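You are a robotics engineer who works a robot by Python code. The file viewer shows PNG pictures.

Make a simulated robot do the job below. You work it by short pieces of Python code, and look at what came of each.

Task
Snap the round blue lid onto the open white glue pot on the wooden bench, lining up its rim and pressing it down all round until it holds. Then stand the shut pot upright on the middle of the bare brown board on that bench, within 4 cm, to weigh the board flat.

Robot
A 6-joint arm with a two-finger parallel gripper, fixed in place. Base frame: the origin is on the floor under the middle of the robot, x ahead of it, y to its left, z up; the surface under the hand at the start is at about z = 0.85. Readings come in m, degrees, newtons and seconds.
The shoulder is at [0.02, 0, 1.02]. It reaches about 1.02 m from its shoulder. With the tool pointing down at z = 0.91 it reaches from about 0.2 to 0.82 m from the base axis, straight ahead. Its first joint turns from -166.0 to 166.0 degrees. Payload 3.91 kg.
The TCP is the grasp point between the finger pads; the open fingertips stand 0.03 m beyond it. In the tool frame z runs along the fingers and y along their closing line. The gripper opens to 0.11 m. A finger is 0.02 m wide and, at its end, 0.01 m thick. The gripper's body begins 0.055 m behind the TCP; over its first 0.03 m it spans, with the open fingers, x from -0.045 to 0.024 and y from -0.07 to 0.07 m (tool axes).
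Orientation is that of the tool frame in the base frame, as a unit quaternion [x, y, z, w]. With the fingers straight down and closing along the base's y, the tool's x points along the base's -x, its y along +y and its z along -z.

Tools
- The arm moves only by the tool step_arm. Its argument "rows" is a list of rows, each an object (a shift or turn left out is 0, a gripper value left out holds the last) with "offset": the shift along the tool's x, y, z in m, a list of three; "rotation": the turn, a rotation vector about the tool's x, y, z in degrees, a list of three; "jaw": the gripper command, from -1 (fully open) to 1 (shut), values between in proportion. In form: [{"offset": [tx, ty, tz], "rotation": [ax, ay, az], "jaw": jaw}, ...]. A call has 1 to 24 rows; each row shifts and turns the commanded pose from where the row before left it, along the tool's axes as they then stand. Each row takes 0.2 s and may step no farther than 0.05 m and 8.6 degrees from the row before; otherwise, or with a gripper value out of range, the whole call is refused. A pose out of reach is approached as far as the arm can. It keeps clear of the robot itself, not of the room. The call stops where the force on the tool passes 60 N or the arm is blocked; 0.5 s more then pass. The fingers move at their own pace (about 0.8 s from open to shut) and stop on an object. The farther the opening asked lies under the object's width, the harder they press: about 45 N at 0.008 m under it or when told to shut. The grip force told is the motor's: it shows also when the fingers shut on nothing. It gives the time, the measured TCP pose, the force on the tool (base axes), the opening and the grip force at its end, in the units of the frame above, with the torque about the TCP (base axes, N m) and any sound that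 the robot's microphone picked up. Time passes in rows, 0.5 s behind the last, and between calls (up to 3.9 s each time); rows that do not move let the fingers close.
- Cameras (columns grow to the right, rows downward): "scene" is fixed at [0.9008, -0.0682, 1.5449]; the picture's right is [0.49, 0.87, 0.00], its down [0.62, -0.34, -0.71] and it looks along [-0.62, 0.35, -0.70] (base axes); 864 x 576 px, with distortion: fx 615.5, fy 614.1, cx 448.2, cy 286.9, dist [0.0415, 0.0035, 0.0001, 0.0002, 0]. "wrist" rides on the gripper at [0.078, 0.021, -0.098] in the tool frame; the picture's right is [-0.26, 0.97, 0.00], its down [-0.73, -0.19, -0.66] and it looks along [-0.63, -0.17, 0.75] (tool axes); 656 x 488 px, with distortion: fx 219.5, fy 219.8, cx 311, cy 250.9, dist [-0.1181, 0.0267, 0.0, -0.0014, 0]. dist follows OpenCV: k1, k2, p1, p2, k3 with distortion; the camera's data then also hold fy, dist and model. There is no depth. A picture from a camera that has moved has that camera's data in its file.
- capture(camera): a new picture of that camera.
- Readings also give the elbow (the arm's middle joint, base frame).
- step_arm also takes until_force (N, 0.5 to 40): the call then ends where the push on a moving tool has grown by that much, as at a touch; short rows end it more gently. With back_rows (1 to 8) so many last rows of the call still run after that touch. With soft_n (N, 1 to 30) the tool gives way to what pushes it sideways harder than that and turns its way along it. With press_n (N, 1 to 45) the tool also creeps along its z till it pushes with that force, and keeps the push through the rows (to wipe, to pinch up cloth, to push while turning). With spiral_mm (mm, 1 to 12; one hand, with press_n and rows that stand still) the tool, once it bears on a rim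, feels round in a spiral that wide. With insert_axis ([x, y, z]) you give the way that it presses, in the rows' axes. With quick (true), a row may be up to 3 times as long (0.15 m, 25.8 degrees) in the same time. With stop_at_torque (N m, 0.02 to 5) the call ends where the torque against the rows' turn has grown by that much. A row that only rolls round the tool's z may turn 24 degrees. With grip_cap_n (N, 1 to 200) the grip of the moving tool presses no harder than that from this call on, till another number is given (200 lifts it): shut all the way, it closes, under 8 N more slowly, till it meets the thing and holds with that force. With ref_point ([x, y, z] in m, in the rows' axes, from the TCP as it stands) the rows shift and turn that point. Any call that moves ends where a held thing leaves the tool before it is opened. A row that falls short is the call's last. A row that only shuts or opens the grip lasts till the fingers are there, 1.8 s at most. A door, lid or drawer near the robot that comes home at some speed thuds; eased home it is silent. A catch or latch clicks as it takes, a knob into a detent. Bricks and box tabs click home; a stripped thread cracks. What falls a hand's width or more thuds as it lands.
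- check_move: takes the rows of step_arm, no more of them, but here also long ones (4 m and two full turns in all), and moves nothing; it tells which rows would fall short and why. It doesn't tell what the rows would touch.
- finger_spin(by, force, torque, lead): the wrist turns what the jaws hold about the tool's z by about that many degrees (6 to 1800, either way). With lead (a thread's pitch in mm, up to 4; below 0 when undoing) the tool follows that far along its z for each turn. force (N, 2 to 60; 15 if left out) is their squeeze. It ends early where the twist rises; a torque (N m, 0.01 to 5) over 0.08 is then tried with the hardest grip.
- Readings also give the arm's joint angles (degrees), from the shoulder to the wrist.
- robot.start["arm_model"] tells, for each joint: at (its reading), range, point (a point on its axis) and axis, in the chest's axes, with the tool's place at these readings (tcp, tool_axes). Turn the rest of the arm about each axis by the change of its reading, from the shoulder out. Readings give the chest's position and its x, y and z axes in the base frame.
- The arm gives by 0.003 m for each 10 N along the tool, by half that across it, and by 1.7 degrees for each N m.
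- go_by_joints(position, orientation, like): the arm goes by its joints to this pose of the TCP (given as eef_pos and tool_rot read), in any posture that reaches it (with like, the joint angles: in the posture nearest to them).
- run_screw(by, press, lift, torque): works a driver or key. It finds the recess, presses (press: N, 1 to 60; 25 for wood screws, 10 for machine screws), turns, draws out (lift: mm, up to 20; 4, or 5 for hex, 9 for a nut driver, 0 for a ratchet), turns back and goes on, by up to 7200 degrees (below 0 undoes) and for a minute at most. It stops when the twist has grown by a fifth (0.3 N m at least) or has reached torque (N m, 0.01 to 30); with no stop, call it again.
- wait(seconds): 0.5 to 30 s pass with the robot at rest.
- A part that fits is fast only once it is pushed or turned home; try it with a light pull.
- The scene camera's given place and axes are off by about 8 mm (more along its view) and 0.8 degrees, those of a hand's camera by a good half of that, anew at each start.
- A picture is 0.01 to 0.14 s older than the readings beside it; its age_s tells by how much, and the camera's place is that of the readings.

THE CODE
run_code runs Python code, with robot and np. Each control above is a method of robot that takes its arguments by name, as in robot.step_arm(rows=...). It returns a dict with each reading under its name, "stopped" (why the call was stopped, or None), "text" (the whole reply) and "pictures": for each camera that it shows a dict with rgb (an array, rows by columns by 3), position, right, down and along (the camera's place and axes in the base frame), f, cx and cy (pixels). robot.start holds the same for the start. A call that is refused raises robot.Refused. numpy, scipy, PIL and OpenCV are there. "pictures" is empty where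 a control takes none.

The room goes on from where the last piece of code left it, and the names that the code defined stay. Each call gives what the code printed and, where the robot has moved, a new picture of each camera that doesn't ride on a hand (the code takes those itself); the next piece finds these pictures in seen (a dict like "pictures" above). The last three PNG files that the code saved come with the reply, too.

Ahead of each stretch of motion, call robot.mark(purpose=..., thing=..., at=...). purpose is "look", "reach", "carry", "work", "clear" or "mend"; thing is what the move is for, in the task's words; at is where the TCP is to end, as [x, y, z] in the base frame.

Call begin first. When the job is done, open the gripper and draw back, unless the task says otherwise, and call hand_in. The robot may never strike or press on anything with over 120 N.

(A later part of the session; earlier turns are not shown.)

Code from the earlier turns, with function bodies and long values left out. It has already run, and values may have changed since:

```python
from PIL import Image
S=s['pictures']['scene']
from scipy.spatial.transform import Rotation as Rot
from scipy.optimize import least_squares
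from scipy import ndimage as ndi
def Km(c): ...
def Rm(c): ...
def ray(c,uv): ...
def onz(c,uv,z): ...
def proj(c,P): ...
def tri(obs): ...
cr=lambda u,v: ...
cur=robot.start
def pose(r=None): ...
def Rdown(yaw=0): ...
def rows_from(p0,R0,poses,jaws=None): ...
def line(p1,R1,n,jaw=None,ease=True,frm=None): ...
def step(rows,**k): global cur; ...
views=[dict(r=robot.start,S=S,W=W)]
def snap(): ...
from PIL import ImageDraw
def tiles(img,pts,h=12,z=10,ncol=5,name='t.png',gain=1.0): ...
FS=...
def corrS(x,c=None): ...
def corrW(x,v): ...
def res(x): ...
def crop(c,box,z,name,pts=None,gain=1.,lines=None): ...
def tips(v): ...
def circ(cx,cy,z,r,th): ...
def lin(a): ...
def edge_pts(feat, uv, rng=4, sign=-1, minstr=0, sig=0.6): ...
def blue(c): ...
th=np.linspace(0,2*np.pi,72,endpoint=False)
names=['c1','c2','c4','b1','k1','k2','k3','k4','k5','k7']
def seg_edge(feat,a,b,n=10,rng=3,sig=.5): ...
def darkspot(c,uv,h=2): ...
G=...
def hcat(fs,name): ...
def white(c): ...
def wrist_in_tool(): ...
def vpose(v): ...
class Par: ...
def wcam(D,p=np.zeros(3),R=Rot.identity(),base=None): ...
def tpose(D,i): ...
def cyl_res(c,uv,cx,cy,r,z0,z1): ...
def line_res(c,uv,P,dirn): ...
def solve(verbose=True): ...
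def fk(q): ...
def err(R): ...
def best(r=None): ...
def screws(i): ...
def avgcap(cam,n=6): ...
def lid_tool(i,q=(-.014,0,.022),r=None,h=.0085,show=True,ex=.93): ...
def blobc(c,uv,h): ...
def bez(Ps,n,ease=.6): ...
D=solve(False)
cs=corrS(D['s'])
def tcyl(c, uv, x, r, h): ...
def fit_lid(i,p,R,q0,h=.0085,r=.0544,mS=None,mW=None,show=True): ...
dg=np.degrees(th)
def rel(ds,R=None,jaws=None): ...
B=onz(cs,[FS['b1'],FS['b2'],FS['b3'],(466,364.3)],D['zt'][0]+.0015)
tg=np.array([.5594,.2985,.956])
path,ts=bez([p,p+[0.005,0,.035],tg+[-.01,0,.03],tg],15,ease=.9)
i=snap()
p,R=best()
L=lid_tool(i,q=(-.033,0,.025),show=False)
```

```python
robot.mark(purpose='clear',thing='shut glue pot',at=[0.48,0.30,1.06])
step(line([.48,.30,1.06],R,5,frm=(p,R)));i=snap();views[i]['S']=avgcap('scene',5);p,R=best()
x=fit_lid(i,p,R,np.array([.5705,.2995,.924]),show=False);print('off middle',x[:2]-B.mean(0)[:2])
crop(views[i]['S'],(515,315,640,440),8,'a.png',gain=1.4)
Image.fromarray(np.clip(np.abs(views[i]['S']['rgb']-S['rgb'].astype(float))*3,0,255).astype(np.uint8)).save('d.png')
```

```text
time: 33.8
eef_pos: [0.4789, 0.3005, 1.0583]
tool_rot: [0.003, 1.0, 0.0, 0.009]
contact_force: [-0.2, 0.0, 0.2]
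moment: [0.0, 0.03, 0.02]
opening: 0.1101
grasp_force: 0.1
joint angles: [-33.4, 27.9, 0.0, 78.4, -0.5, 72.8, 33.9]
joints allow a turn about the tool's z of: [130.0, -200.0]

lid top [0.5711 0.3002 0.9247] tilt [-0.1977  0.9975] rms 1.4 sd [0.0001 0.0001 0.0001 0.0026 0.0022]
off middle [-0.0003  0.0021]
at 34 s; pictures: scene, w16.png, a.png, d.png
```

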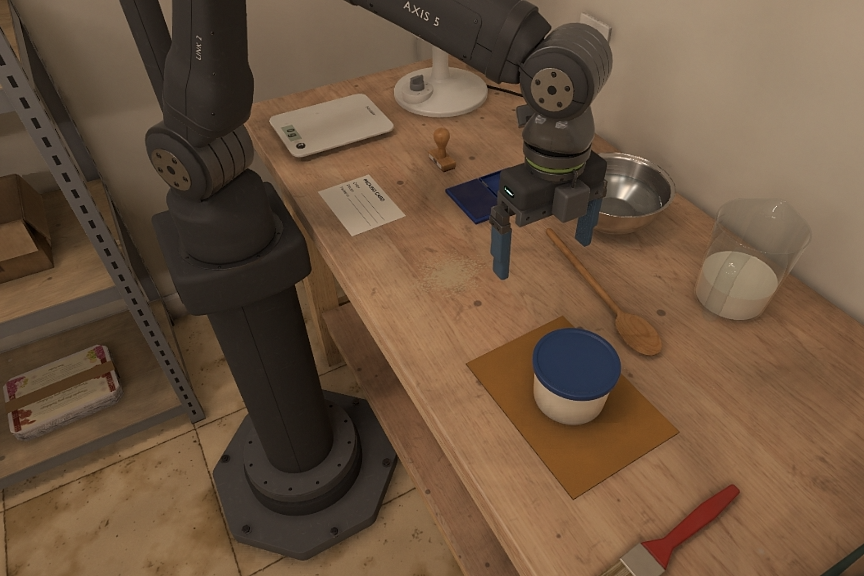

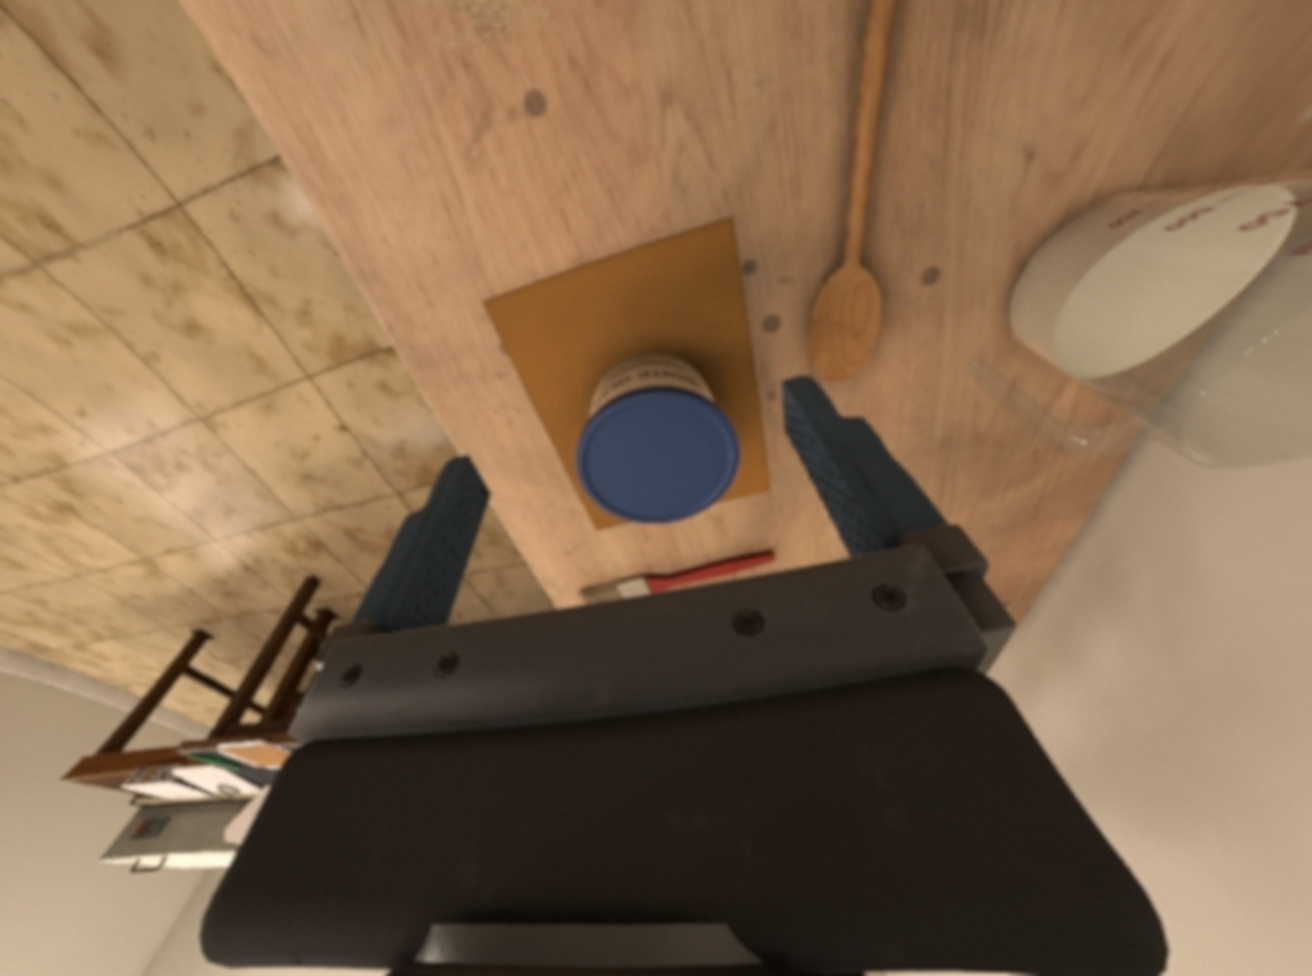

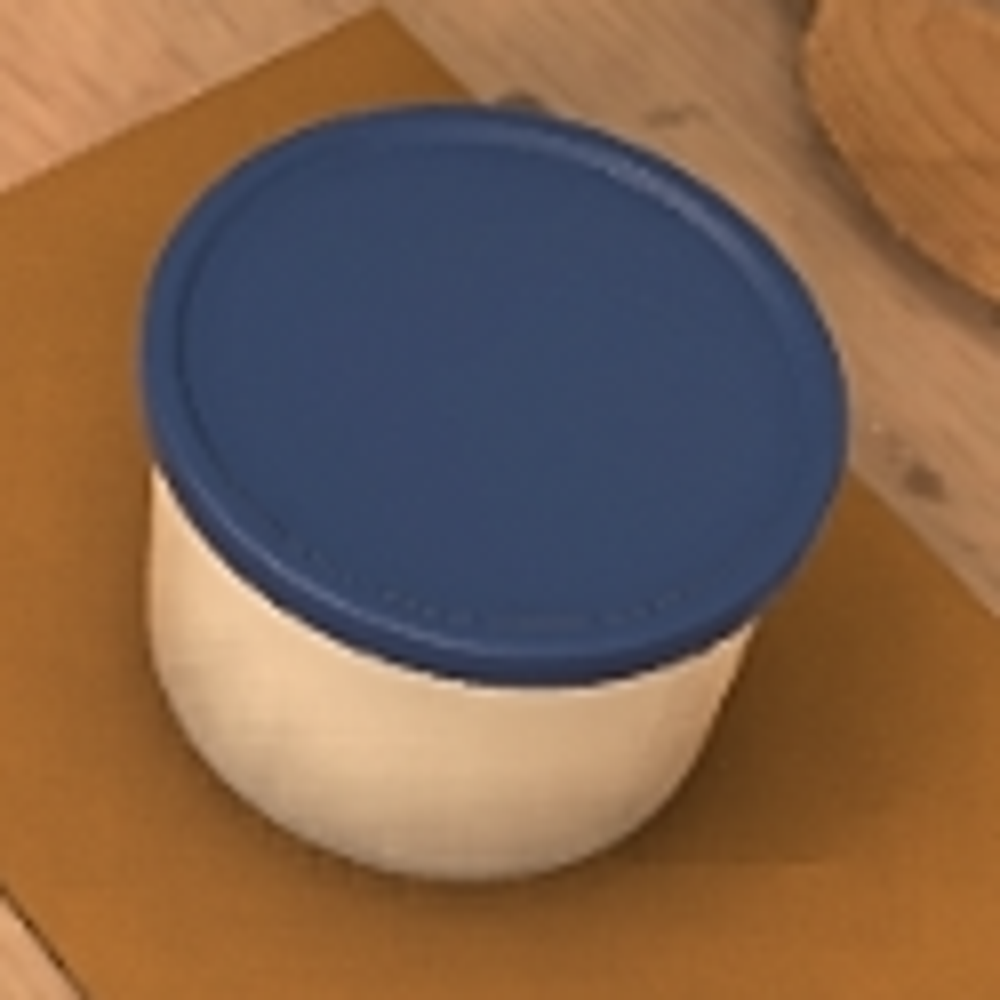

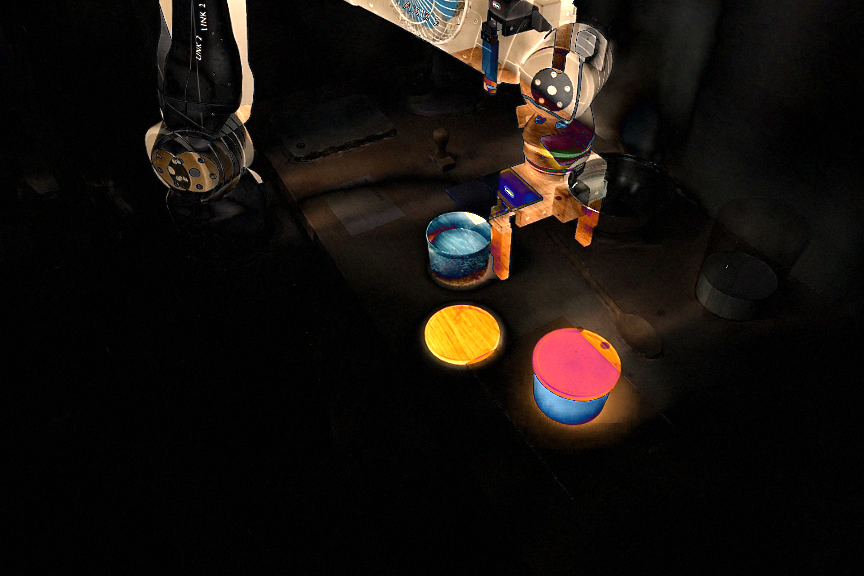

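```python
# pot body silhouette in the scene camera, by colour ratio
def body_res(c,uv,cx,cy,z0,sh,rx=0,ry=0):
    Q=Rot.from_rotvec([rx,ry,0]);cc=dict(c);cc['position']=Q.inv().apply(c['position']-[cx,cy,z0])
    for k in('right','down','along'):cc[k]=Q.inv().apply(c[k])
    r0,sl,f=sh;zs=np.r_[f*(1-np.cos(np.linspace(0,np.pi/2,14))),np.linspace(f,.062,30)[1:]]
    rr=r0+sl*zs-np.where(zs<f,f-np.sqrt(np.clip(f*f-(f-zs)**2,0,1)),0);d=ray(cc,uv);t=(zs[None]-cc['position'][2])/d[:,2:3]
    return (np.hypot(cc['position'][0]+t*d[:,0:1],cc['position'][1]+t*d[:,1:2])-rr).min(1)
def body_edges(i,cx,cy,z0):
    s=corrS(D['s'],views[i]['S']);uv=proj(s,circ(cx,cy,z0+.004,.0485,th));P,g,ok=edge_pts(white(s),uv,3.5,sig=.6)
    d=s['position'][:2]-[cx,cy];d/=np.linalg.norm(d);return s,P[ok&(np.c_[np.cos(th),np.sin(th)]@d>0.05)]
fs=[];BE={}
for i,q in [(0,(.2807,.2994,.8477)),(10,(.2807,.2994,.8477)),(12,(.2807,.2994,.8477)),(13,(.2800,.3005,.853)),(14,(.571,.300,.85)),(16,(.571,.300,.85))]:
    s,P=body_edges(i,*q);BE[i]=(s,P,q);box=(420,235,500,295) if i<14 else (530,375,610,435);crop(s,box,7,f'e{i}.png',P,1.3);fs.append(f'e{i}.png')
    print(i,'bottom v',np.sort(P[:,1])[-5:].mean().round(2))
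hcat(fs[:3],'a.png');hcat(fs[3:],'b.png')
```

```text
0 bottom v 284.66
10 bottom v 285.3
12 bottom v 285.63
13 bottom v 282.5
14 bottom v 424.42
16 bottom v 424.3
at 34 s; pictures: a.png, b.png
```

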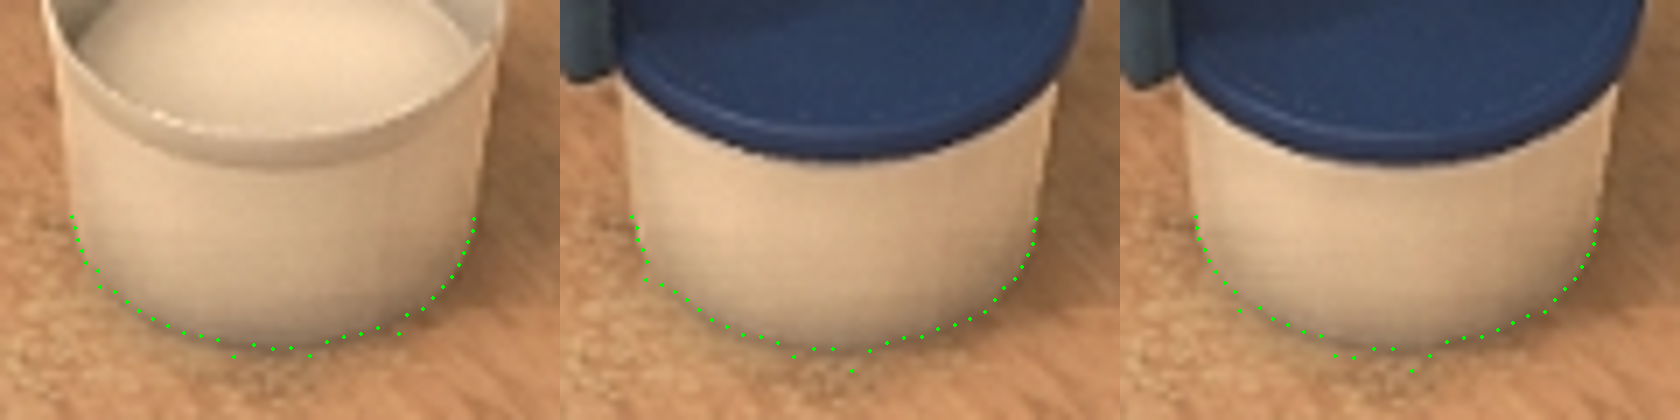

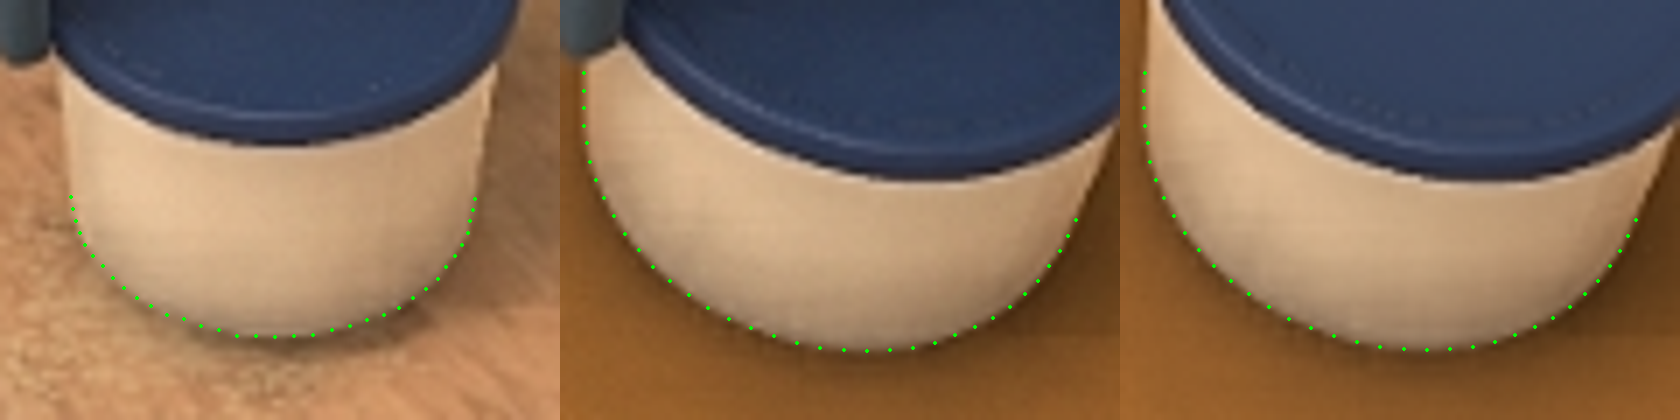

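```python
ims=[]
for i in (0,9,10,11,12,13):
    a=views[i]['S']['rgb'].astype(float)[245:295,430:490];ims.append(np.clip((a-[70,55,35])*2.0,0,255))
    pr=views[i]['S']['rgb'].astype(float)[278:290,454:465].mean(1);print(i,'G',pr[:,1].round(0),'\n  ratio',(100*(pr[:,1]+pr[:,2])/pr[:,0]).round(0))
Image.fromarray(np.vstack([np.hstack(ims[:3]),np.hstack(ims[3:])]).astype(np.uint8)).resize((1440,800),Image.BICUBIC).save('a.png')
for i in (14,15,16):
    c=wcam(D,*best(views[i]['r']),views[i]['W']);F={}
    F['k4']=blobc(c,proj(c,np.r_[D['k4'],D['zt']])[0],12 if i<16 else 8)[0]
    if i==16:F['k5']=blobc(c,proj(c,np.r_[D['k5'],D['zt']])[0],11)[0]
    views[i]['F']=F;G[i]=screws(i)
FS['b4']=(465.2,363.4);FS['k6']=blobc(S,(661,312),8)[0];names+=['b4','k6','b2','b3']
views[16]['F'].update(b1=(366,108),b4=(241.3,150),b2=(385,245),b3=(297.5,265),k6=blobc(views[16]['W'],(465,137),9)[0])
views[15]['F'].update(b1=(388.5,40.5),b4=(178.3,123),k6=blobc(views[15]['W'],(552,97),17)[0])
views[14]['F'].update(b4=(163.3,96.3),k6=blobc(views[14]['W'],(570,61),22)[0])
tiles(views[16]['W']['rgb'],views[16]['F'],name='b.png');tiles(views[15]['W']['rgb'],views[15]['F'],name='c1.png',ncol=2);tiles(views[14]['W']['rgb'],views[14]['F'],name='c2.png',ncol=2);hcat(['c1.png','c2.png'],'c.png')
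```

```text
0 G [115. 111. 107. 102.  95.  92.  81.  85.  93. 100.  99. 100.] 
  ratio [147. 147. 147. 148. 148. 149. 142. 136. 131. 130. 128. 127.]
9 G [118. 114. 111. 106. 100.  97.  88.  89.  93. 100. 100. 101.] 
  ratio [145. 145. 145. 145. 145. 146. 140. 135. 129. 130. 128. 128.]
10 G [119. 116. 113. 108. 102.  98.  89.  86.  95. 101. 100. 100.] 
  ratio [145. 145. 145. 145. 145. 146. 142. 135. 133. 131. 129. 127.]
11 G [119. 115. 112. 106. 100.  97.  87.  86.  94. 101. 100. 100.] 
  ratio [145. 145. 145. 145. 145. 146. 140. 134. 131. 131. 129. 128.]
12 G [119. 115. 112. 106. 101.  97.  87.  86.  95. 101. 100. 100.] 
  ratio [145. 145. 145. 144. 145. 146. 141. 135. 132. 130. 128. 127.]
13 G [118. 111. 108. 100. 100.  63.  66.  79.  87. 102. 105. 105.] 
  ratio [145. 144. 145. 145. 148. 125. 124. 128. 127. 131. 130. 129.]
at 34 s; pictures: a.png, b.png, c.png
```

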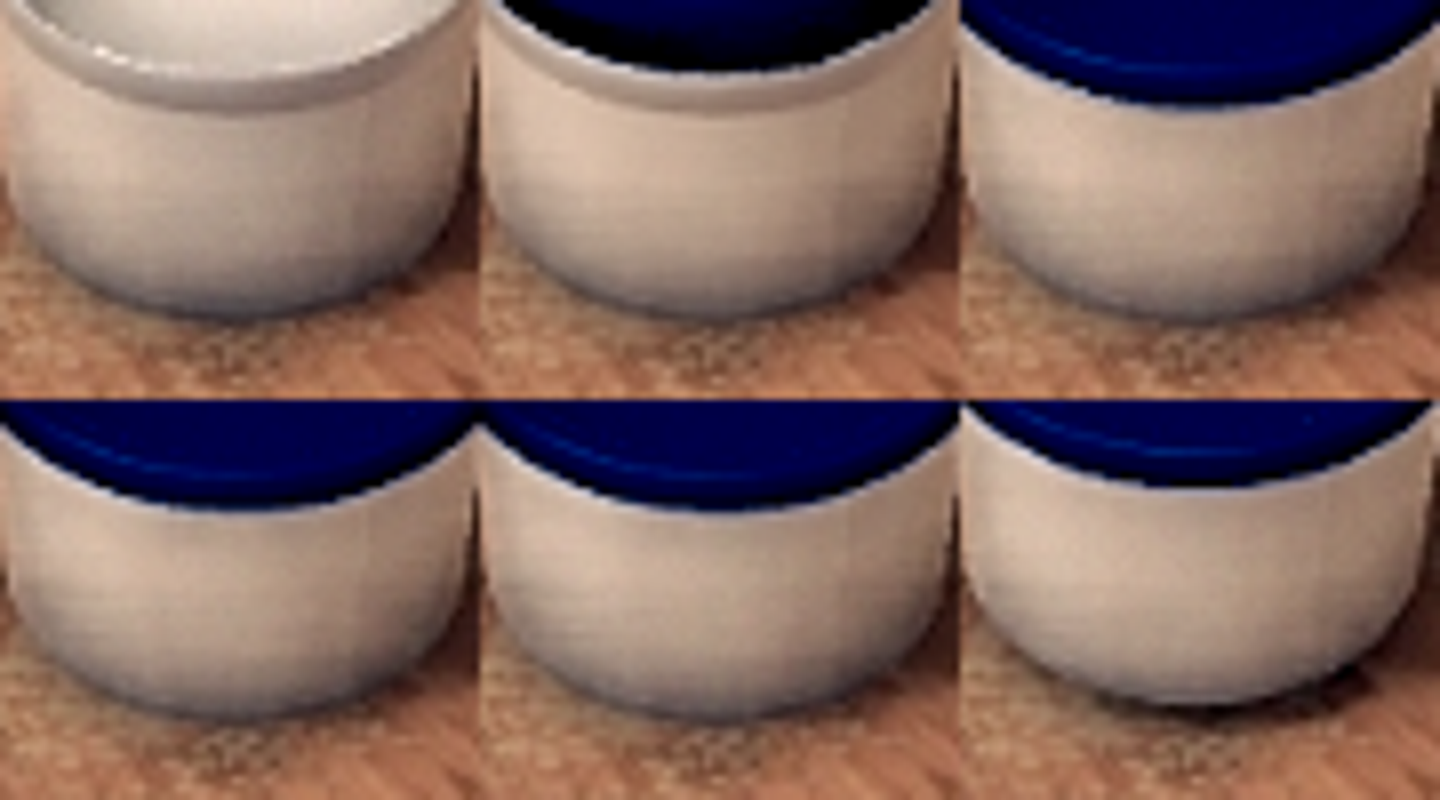

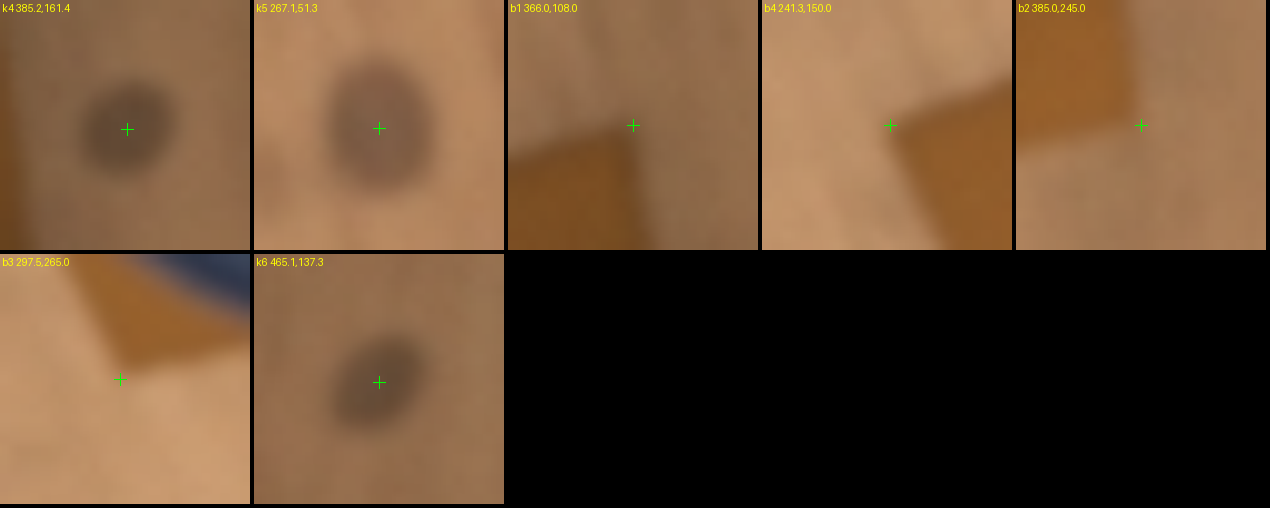

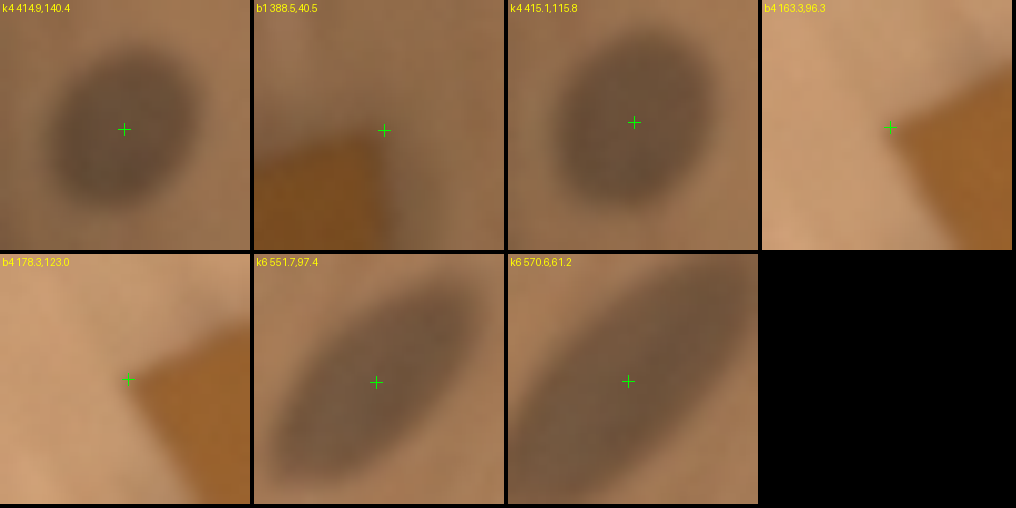

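```python
views[16]['F'].update(b2=(384.7,244.8),b3=(297.5,264.8));views[15]['F'].update(b1=(388,40.4),b4=(178.1,122.8))
for i in (10,11,12,13):
    c=wcam(D,*best(views[i]['r']),views[i]['W']);k7=darkspot(c,proj(c,np.r_[D['k7'],D['zt']])[0],3.5)
    u=proj(c,np.r_[D['c2'],D['zt']])[0];g=c['rgb'].astype(float)[...,2]
    for it in range(2):
        A_=seg_edge(g,u+np.array([-.6,-.8])*6,u+np.array([-.6,-.8])*24,10,4);B_=seg_edge(g,u+np.array([.865,-.5])*6,u+np.array([.865,-.5])*24,10,4)
        a=np.polyfit(A_[:,0],A_[:,1],1);b=np.polyfit(B_[:,0],B_[:,1],1);xx=(b[1]-a[1])/(a[0]-b[0]);u=np.array([xx,np.polyval(a,xx)])
    views[i]['F']=dict(k7=tuple(k7),c2=tuple(u));G[i]=screws(i)
D=solve();cs=corrS(D['s'])
LX={}
mW=np.abs(np.cos(th))>.35
for i,q,mS,mw in [(10,(.281,.3,.924),(dg<75)|((dg>170)&(dg<222))|(dg>290),mW),(11,(.281,.3,.9225),(dg<75)|((dg>170)&(dg<222))|(dg>290),mW),(12,(.281,.3,.9225),(dg<75)|((dg>170)&(dg<222))|(dg>290),mW),(13,(.281,.3,.929),(dg<75)|((dg>170)&(dg<220))|(dg>290),mW),(14,(.571,.3,.924),(dg<80)|(dg>290),mW),(15,(.571,.3,.924),(dg<90)|(dg>160),(dg>35)&(dg<325)),(16,(.571,.3,.924),None,None)]:
    p,R=tpose(D,i);print(i,p,err(R));LX[i]=fit_lid(i,p,R,np.array(q),mS=mS,mW=mw,show=False)
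```

```text
s [ 0.0048 -0.0015 -0.0064 -0.0086 -0.0106 -0.005 ] +- [0.0011 0.0013 0.0016 0.0012 0.0012 0.0014]
w [ 0.0042  0.     -0.0016 -0.0049  0.004   0.0006] +- [0.0003 0.0002 0.0011 0.0012 0.0015 0.0015]
zt [0.8476] +- [0.0011]
('v', 0) [-0.0001  0.0003  0.0003  0.0005  0.0014  0.0001] +- [0.0004 0.0004 0.0004 0.0014 0.0016 0.0014]
('v', 1) [-0.0004 -0.0002  0.0004  0.0013 -0.0008  0.0004] +- [0.0003 0.0003 0.0003 0.0012 0.0014 0.0012]
('v', 2) [ 0.0006  0.0005 -0.0003  0.0012  0.0017  0.0012] +- [0.0003 0.0003 0.0003 0.0016 0.0019 0.0017]
('v', 3) [-0.0004  0.0002  0.0006  0.0011 -0.0013 -0.0022] +- [0.0003 0.0002 0.0003 0.0015 0.0023 0.0017]
('v', 6) [-0.0003  0.0005 -0.      0.0013  0.0004 -0.0005] +- [0.0003 0.0003 0.0003 0.0017 0.0022 0.0017]
('v', 7) [-0.0005  0.0004  0.0004  0.0001 -0.0001 -0.0014] +- [0.0003 0.0003 0.0004 0.0016 0.0024 0.0017]
('v', 9) [ 0.0001 -0.0001 -0.0006  0.0002 -0.0006 -0.0017] +- [0.0003 0.0003 0.0003 0.0012 0.0015 0.0013]
('v', 10) [ 0.0001 -0.0005 -0.0002 -0.0004  0.0001 -0.0012] +- [0.0003 0.0003 0.0003 0.0012 0.0015 0.0012]
('v', 11) [ 0.0012 -0.     -0.0001  0.0001 -0.0002  0.0007] +- [0.0003 0.0003 0.0003 0.0012 0.0016 0.0012]
('v', 12) [ 0.0012  0.     -0.0002  0.0001 -0.0017 -0.001 ] +- [0.0003 0.0003 0.0003 0.0012 0.0016 0.0012]
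('v', 13) [-0.0003 -0.001  -0.0002  0.0009 -0.0001  0.0014] +- [0.0003 0.0003 0.0003 0.0013 0.0016 0.0012]
('v', 14) [ 0.0001 -0.0008  0.     -0.0005  0.0017  0.0014] +- [0.0003 0.0004 0.0003 0.0014 0.0019 0.0016]
('v', 15) [-0.0002  0.0001 -0.001   0.0007  0.0008  0.0012] +- [0.0003 0.0003 0.0004 0.0014 0.0018 0.0016]
('v', 16) [-0.      0.0001  0.0007 -0.0011  0.0008  0.0014] +- [0.0003 0.0003 0.0004 0.0013 0.0016 0.0015]
lid [0.4105 0.2303 0.0537 0.0091] +- [0.0003 0.0003 0.0002 0.0004]
pot [0.2804 0.2997 0.0512 0.9198] +- [0.0003 0.0003 0.0002 0.0012]
g [ 0.0231  0.0458  0.025  -0.0622] +- [0.0003 0.0001 0.0001 0.0011]
f [0.0083 0.0298] +- [0.0003 0.001 ]
{'prior': (0.01, 0.6), 'FS': (-0.04, 0.7), ('F', 0): (0.14, 0.81), ('G', 0): (-0.09, 0.37), ('F', 1): (0.04, 0.28), ('G', 1): (0.05, 0.36), ('F', 2): (0.16, 0.38), ('G', 2): (-0.23, 0.57), ('F', 3): (0.45, 0.65), ('G', 3): (0.43, 0.68), ('F', 6): (0.0, 0.36), ('G', 6): (0.06, 0.47), ('F', 7): (-0.08, 0.72), ('G', 7): (0.07, 0.31), ('F', 9): (-0.05, 0.2), ('G', 9): (-0.02, 0.24), ('F', 10): (-0.0, 0.08), ('G', 10): (0.01, 0.34), ('F', 11): (0.1, 0.16), ('G', 11): (-0.16, 0.65), ('F', 12): (0.09, 0.12), ('G', 12): (-0.1, 0.53), ('F', 13): (0.0, 0.1), ('G', 13): (0.23, 0.96), ('F', 14): (0.01, 0.36), ('G', 14): (0.04, 1.13), ('F', 15): (-0.1, 0.47), ('G', 15): (-0.11, 0.29), ('F', 16): (0.05, 0.62), ('G', 16): (-0.09, 0.78), 'GW': (0.09, 0.54), ('FE', 'tip', -1): (0.18, 0.19), ('FE', 'far', -1): (0.08, 0.12), ('FE', 'tip', 1): (0.42, 0.43), ('FE', 'far', 1): (0.23, 0.25), ('E', 'lid', 'S'): (-0.13, 0.44), ('E', 'lid', 1): (-0.1, 0.22), ('E', 'lid', 2): (-0.0, 0.21), ('E', 'pot', 'S'): (0.03, 0.28), ('E', 'pot', 0): (0.11, 0.49), ('E', 'pot', 1): (-0.05, 0.19), ('E', 'pot', 2): (-0.03, 0.13), ('E', 'lid', 3): (0.15, 0.51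), ('E', 'pot', 6): (-0.0, 0.12)}
10 [0.27   0.3006 0.9475] [ 0.1992  0.1219 -0.4189]
lid top [0.2812 0.3005 0.9239] tilt [0.1249 0.2418] rms 0.94 sd [0.0001 0.0002 0.0001 0.0036 0.0028]
11 [0.2693 0.3006 0.9462] [ 0.3025 -0.227  -0.4442]
lid top [0.2807 0.3008 0.9226] tilt [-0.0237  0.1187] rms 1.04 sd [0.0001 0.0001 0.0001 0.0031 0.0028]
12 [0.2688 0.3007 0.9456] [ 0.3282 -1.3949 -0.4347]
lid top [0.2808 0.3009 0.9226] tilt [0.0479 0.3069] rms 0.99 sd [0.0001 0.0001 0.0001 0.0032 0.0029]
13 [0.2692 0.3004 0.952 ] [ 0.2074 -0.2416 -0.4353]
lid top [0.2807 0.3005 0.9289] tilt [-0.1941  0.9901] rms 1.01 sd [0.0001 0.0002 0.0001 0.0034 0.003 ]
14 [0.5588 0.3004 0.9482] [ 0.0918 -0.8872 -0.3586]
lid top [0.5707 0.3004 0.926 ] tilt [-0.313   1.4993] rms 1.17 sd [0.0001 0.0001 0.0002 0.0037 0.0042]
15 [0.538  0.3001 0.9489] [ 0.2072 -1.016  -0.3042]
lid top [0.571  0.3004 0.925 ] tilt [-0.2783  0.8273] rms 1.17 sd [0.0001 0.0001 0.0001 0.0026 0.0027]
16 [0.4789 0.3006 1.059 ] [ 0.0882 -1.0163 -0.254 ]
lid top [0.5709 0.3007 0.9248] tilt [-0.1391  0.9886] rms 1.31 sd [0.0001 0.0001 0.0001 0.0026 0.0022]
at 34 s; pictures: none, as the robot has not moved
```

```python
zt=D['zt'][0];Bc={n:np.r_[D[n],zt+.001] for n in('b1','b2','b3','b4')}
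cams={'S':corrS(D['s'],views[9]['S'])}
for i in (2,3,6,7,14,15,16):cams[i]=wcam(D,*tpose(D,i),views[i]['W'])
def prof(c,a,b,t0,t1):
    t=(b-a)/np.linalg.norm(b-a);n=np.array([t[1],-t[0],0]);n*=np.sign(n@(a-np.r_[.571,.298,a[2]]))
    s=np.arange(-.006,.00601,.0002);T=np.linspace(t0,t1,80);P=a+(b-a)*T[:,None,None]+n*s[None,:,None];P[...,2]=zt
    uv=proj(c,P.reshape(-1,3)).reshape(80,-1,2);v=np.stack([ndi.map_coordinates(c['rgb'][...,k].astype(float),[uv[...,1],uv[...,0]],order=1).mean(0) for k in range(3)],1)
    m=P[40,30];return s*1000,v,((m-c['position'])@n)/(c['position'][2]-zt)
im=Image.new('RGB',(1500,1000),'white');d=ImageDraw.Draw(im)
cases=[('b4','b1',.6,.9,k) for k in('S',2,3,6,7,14,15,16)]+[('b2','b3',.03,.12,k) for k in('S',16)]+[('b2','b3',.2,.8,'S'),('b4','b3',.1,.3,'S'),('b4','b3',.1,.3,16),('b1','b2',.2,.4,'S'),('b1','b2',.2,.4,15)]
for j,(a,b,t0,t1,k) in enumerate(cases):
    s,v,sl=prof(cams[k],Bc[a],Bc[b],t0,t1);x0=(j%5)*300+150;y0=(j//5)*330+310
    for g in range(-6,7):d.line([x0+g*22,y0,x0+g*22,y0-290],fill=(120,120,120) if g==0 else (220,220,220))
    for ch,col in enumerate(('red','green','blue')):d.line([(x0+ss*22,y0-vv*1.35) for ss,vv in zip(s,v[:,ch])],fill=col,width=2)
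    g=np.gradient(v[:,2]);w=np.clip(g-.4*g.max(),0,None);e=(s*w).sum()/w.sum()
    d.text((x0-130,y0-305),f'{a}{b} {k} slope {sl:.2f} edge {e:.2f}',fill='black');print(a,b,k,round(sl,2),round(e,2))
im.save('a.png')
fs=[]
for i in (10,11,12,13,14):crop(views[i]['W'],(285,135,345,175),5,f'e{i}.png',gain=1.4);fs.append(f'e{i}.png')
hcat(fs,'b.png')
```

```text
b4 b1 S 0.63 1.25
b4 b1 2 -0.74 0.36
b4 b1 3 -0.86 0.2
b4 b1 6 -1.13 -0.49
b4 b1 7 -0.95 0.03
b4 b1 14 0.11 0.36
b4 b1 15 0.01 0.21
b4 b1 16 -0.19 0.32
b2 b3 S -0.3 0.49
b2 b3 16 0.94 1.15
b2 b3 S -0.3 0.53
b4 b3 S -0.43 0.79
b4 b3 16 0.37 1.1
b1 b2 S 0.68 1.45
b1 b2 15 0.3 0.36
at 34 s; pictures: a.png, b.png
```

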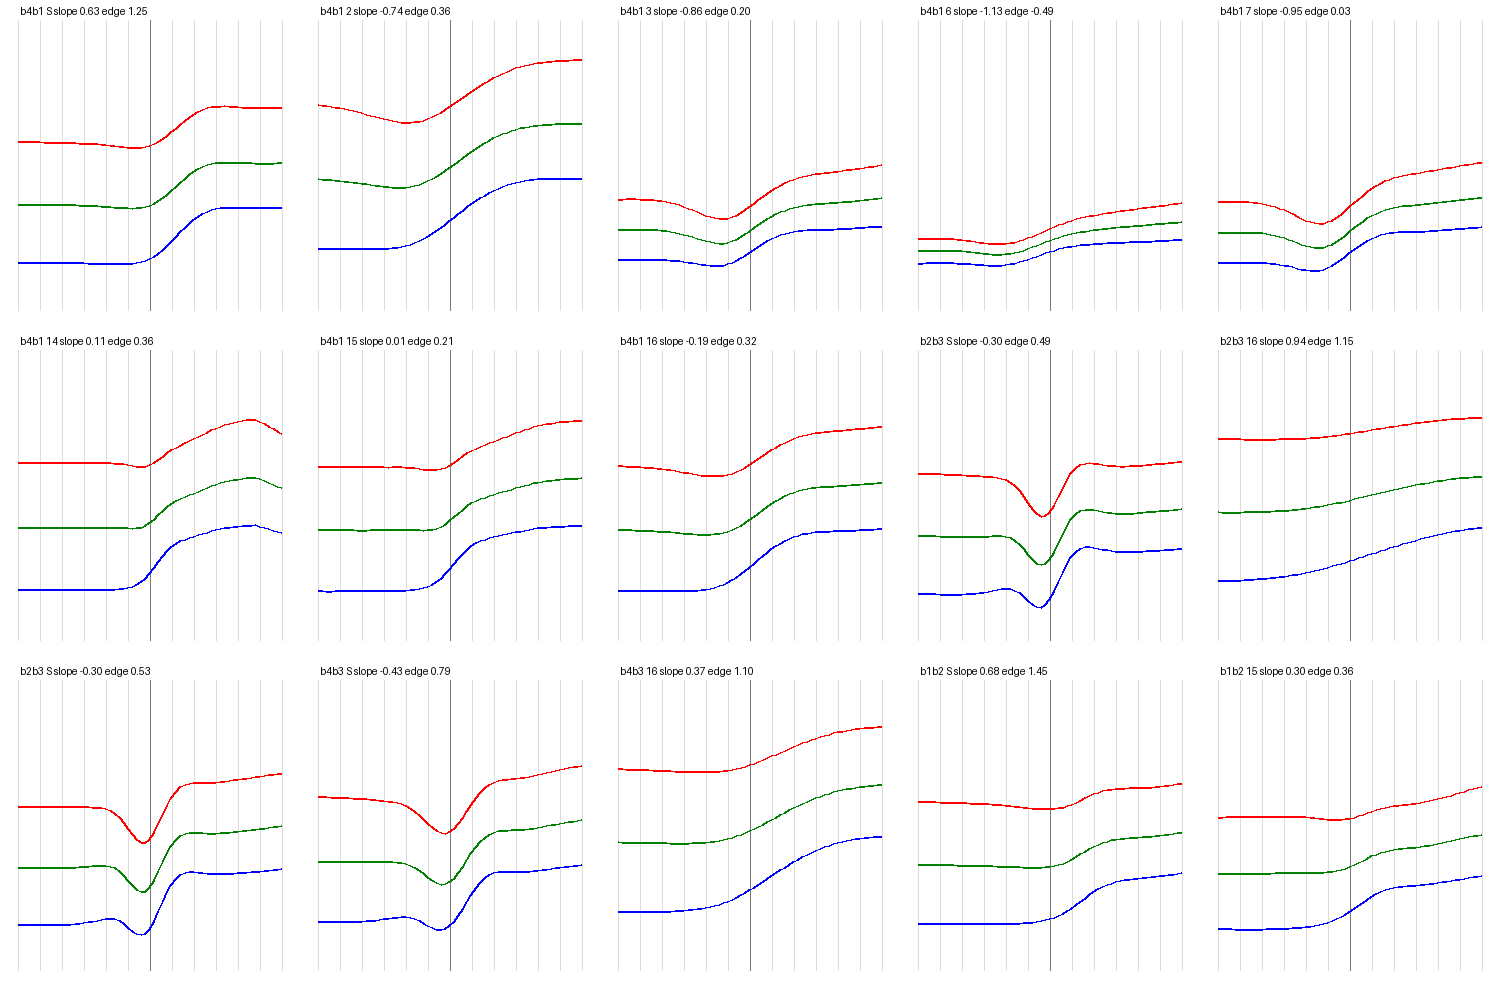

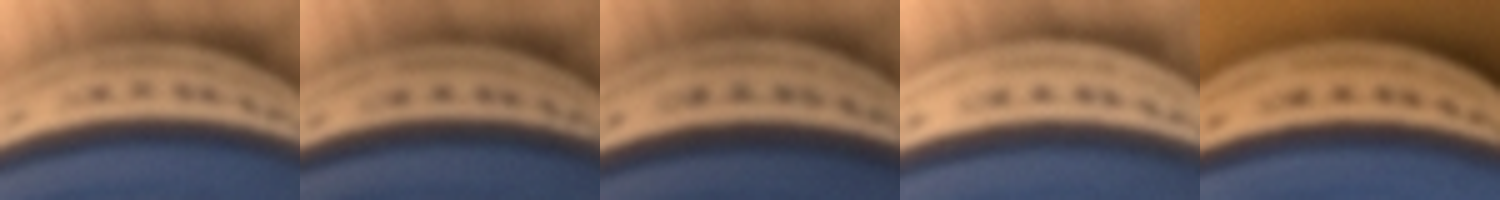

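```python
# photometric registration in the tool frame, reference = view 11 (pressed home)
p11,R11=tpose(D,11);ct=wcam(D);q=LX[11][:3]
def pts_ring():
    A=np.radians(np.r_[-62:62:1.5,112:248:1.5]);out=[]
    for r in np.arange(.044,.0575,.0005):out.append(circ(q[0],q[1],q[2]-.001,r,A))
    return np.stack(out,1)
def pts_label():
    A=np.radians(np.arange(135,205,.7));return np.stack([circ(.2804,.2997,z,.0495,A) for z in np.arange(.862,.905,.001)],1)
def samp(i,Pt):
    uv=proj(ct,Pt.reshape(-1,3));return ndi.map_coordinates(GI[i],[uv[:,1],uv[:,0]],order=3).reshape(Pt.shape[:2])
GI={i:ndi.gaussian_filter(views[i]['W']['rgb'].astype(float)[...,:2].sum(2),.6) for i in range(10,15)}
tt=lambda P:R11.inv().apply(P.reshape(-1,3)-p11).reshape(P.shape)
PR=tt(pts_ring());PL=tt(pts_label());c0=R11.inv().apply(q-p11)
def mv(P,x):return (Rot.from_rotvec([x[3],x[4],0]).apply(P.reshape(-1,3)-c0)+c0+x[:3]).reshape(P.shape)
def nr(v):v=v-v.mean(1,keepdims=True);return v/np.linalg.norm(v,axis=1,keepdims=True)
def nl(v):v=v/ndi.gaussian_filter(v,(6,8))-1;return v/v.std()
rr=nr(samp(11,PR));rl=nl(samp(11,PL))
for i in (10,12,13,14):
    x=least_squares(lambda y:(nr(samp(i,mv(PR,(y-1)*[1e-3,1e-3,1e-3,.0175,.0175])))-rr).ravel(),np.ones(5),diff_step=1e-2,loss='soft_l1',f_scale=.02).x-1;xx=x*[1e-3,1e-3,1e-3,.0175,.0175]
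    y=least_squares(lambda y:(nl(samp(i,mv(PL+np.r_[0,y-1]*1e-3,xx)))-rl)[:,6:-6].ravel(),np.ones(2),diff_step=1e-2).x-1
    print(i,'lid move mm/deg',x.round(2),'pot vs lid: side, drop mm',y.round(2))
Image.fromarray(np.clip(128+40*np.vstack([nl(samp(i,PL)).T for i in range(10,15)]),0,255).astype(np.uint8)).resize((400,880)).save('a.png')
```

```text
10 lid move mm/deg [ 0.   -0.   -0.05  0.   -0.27] pot vs lid: side, drop mm [-0.03  0.93]
12 lid move mm/deg [-0.15  0.01  0.08  0.04  0.87] pot vs lid: side, drop mm [ 0.01 -1.08]
13 lid move mm/deg [-0.21 -0.    0.05  0.09  0.36] pot vs lid: side, drop mm [ 0.04 -0.5 ]
14 lid move mm/deg [-0.27 -0.09  0.26  0.05  0.13] pot vs lid: side, drop mm [ 0.1  -0.37]
at 34 s; pictures: a.png
```

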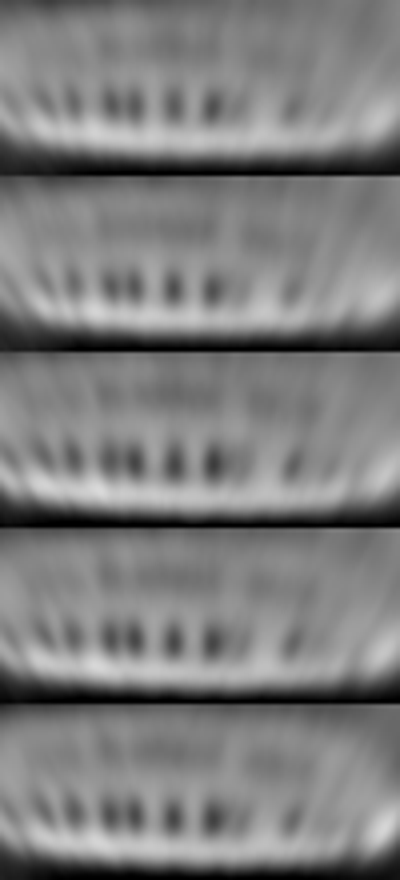

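Request:
hand_in()

```text
Handed in.
```

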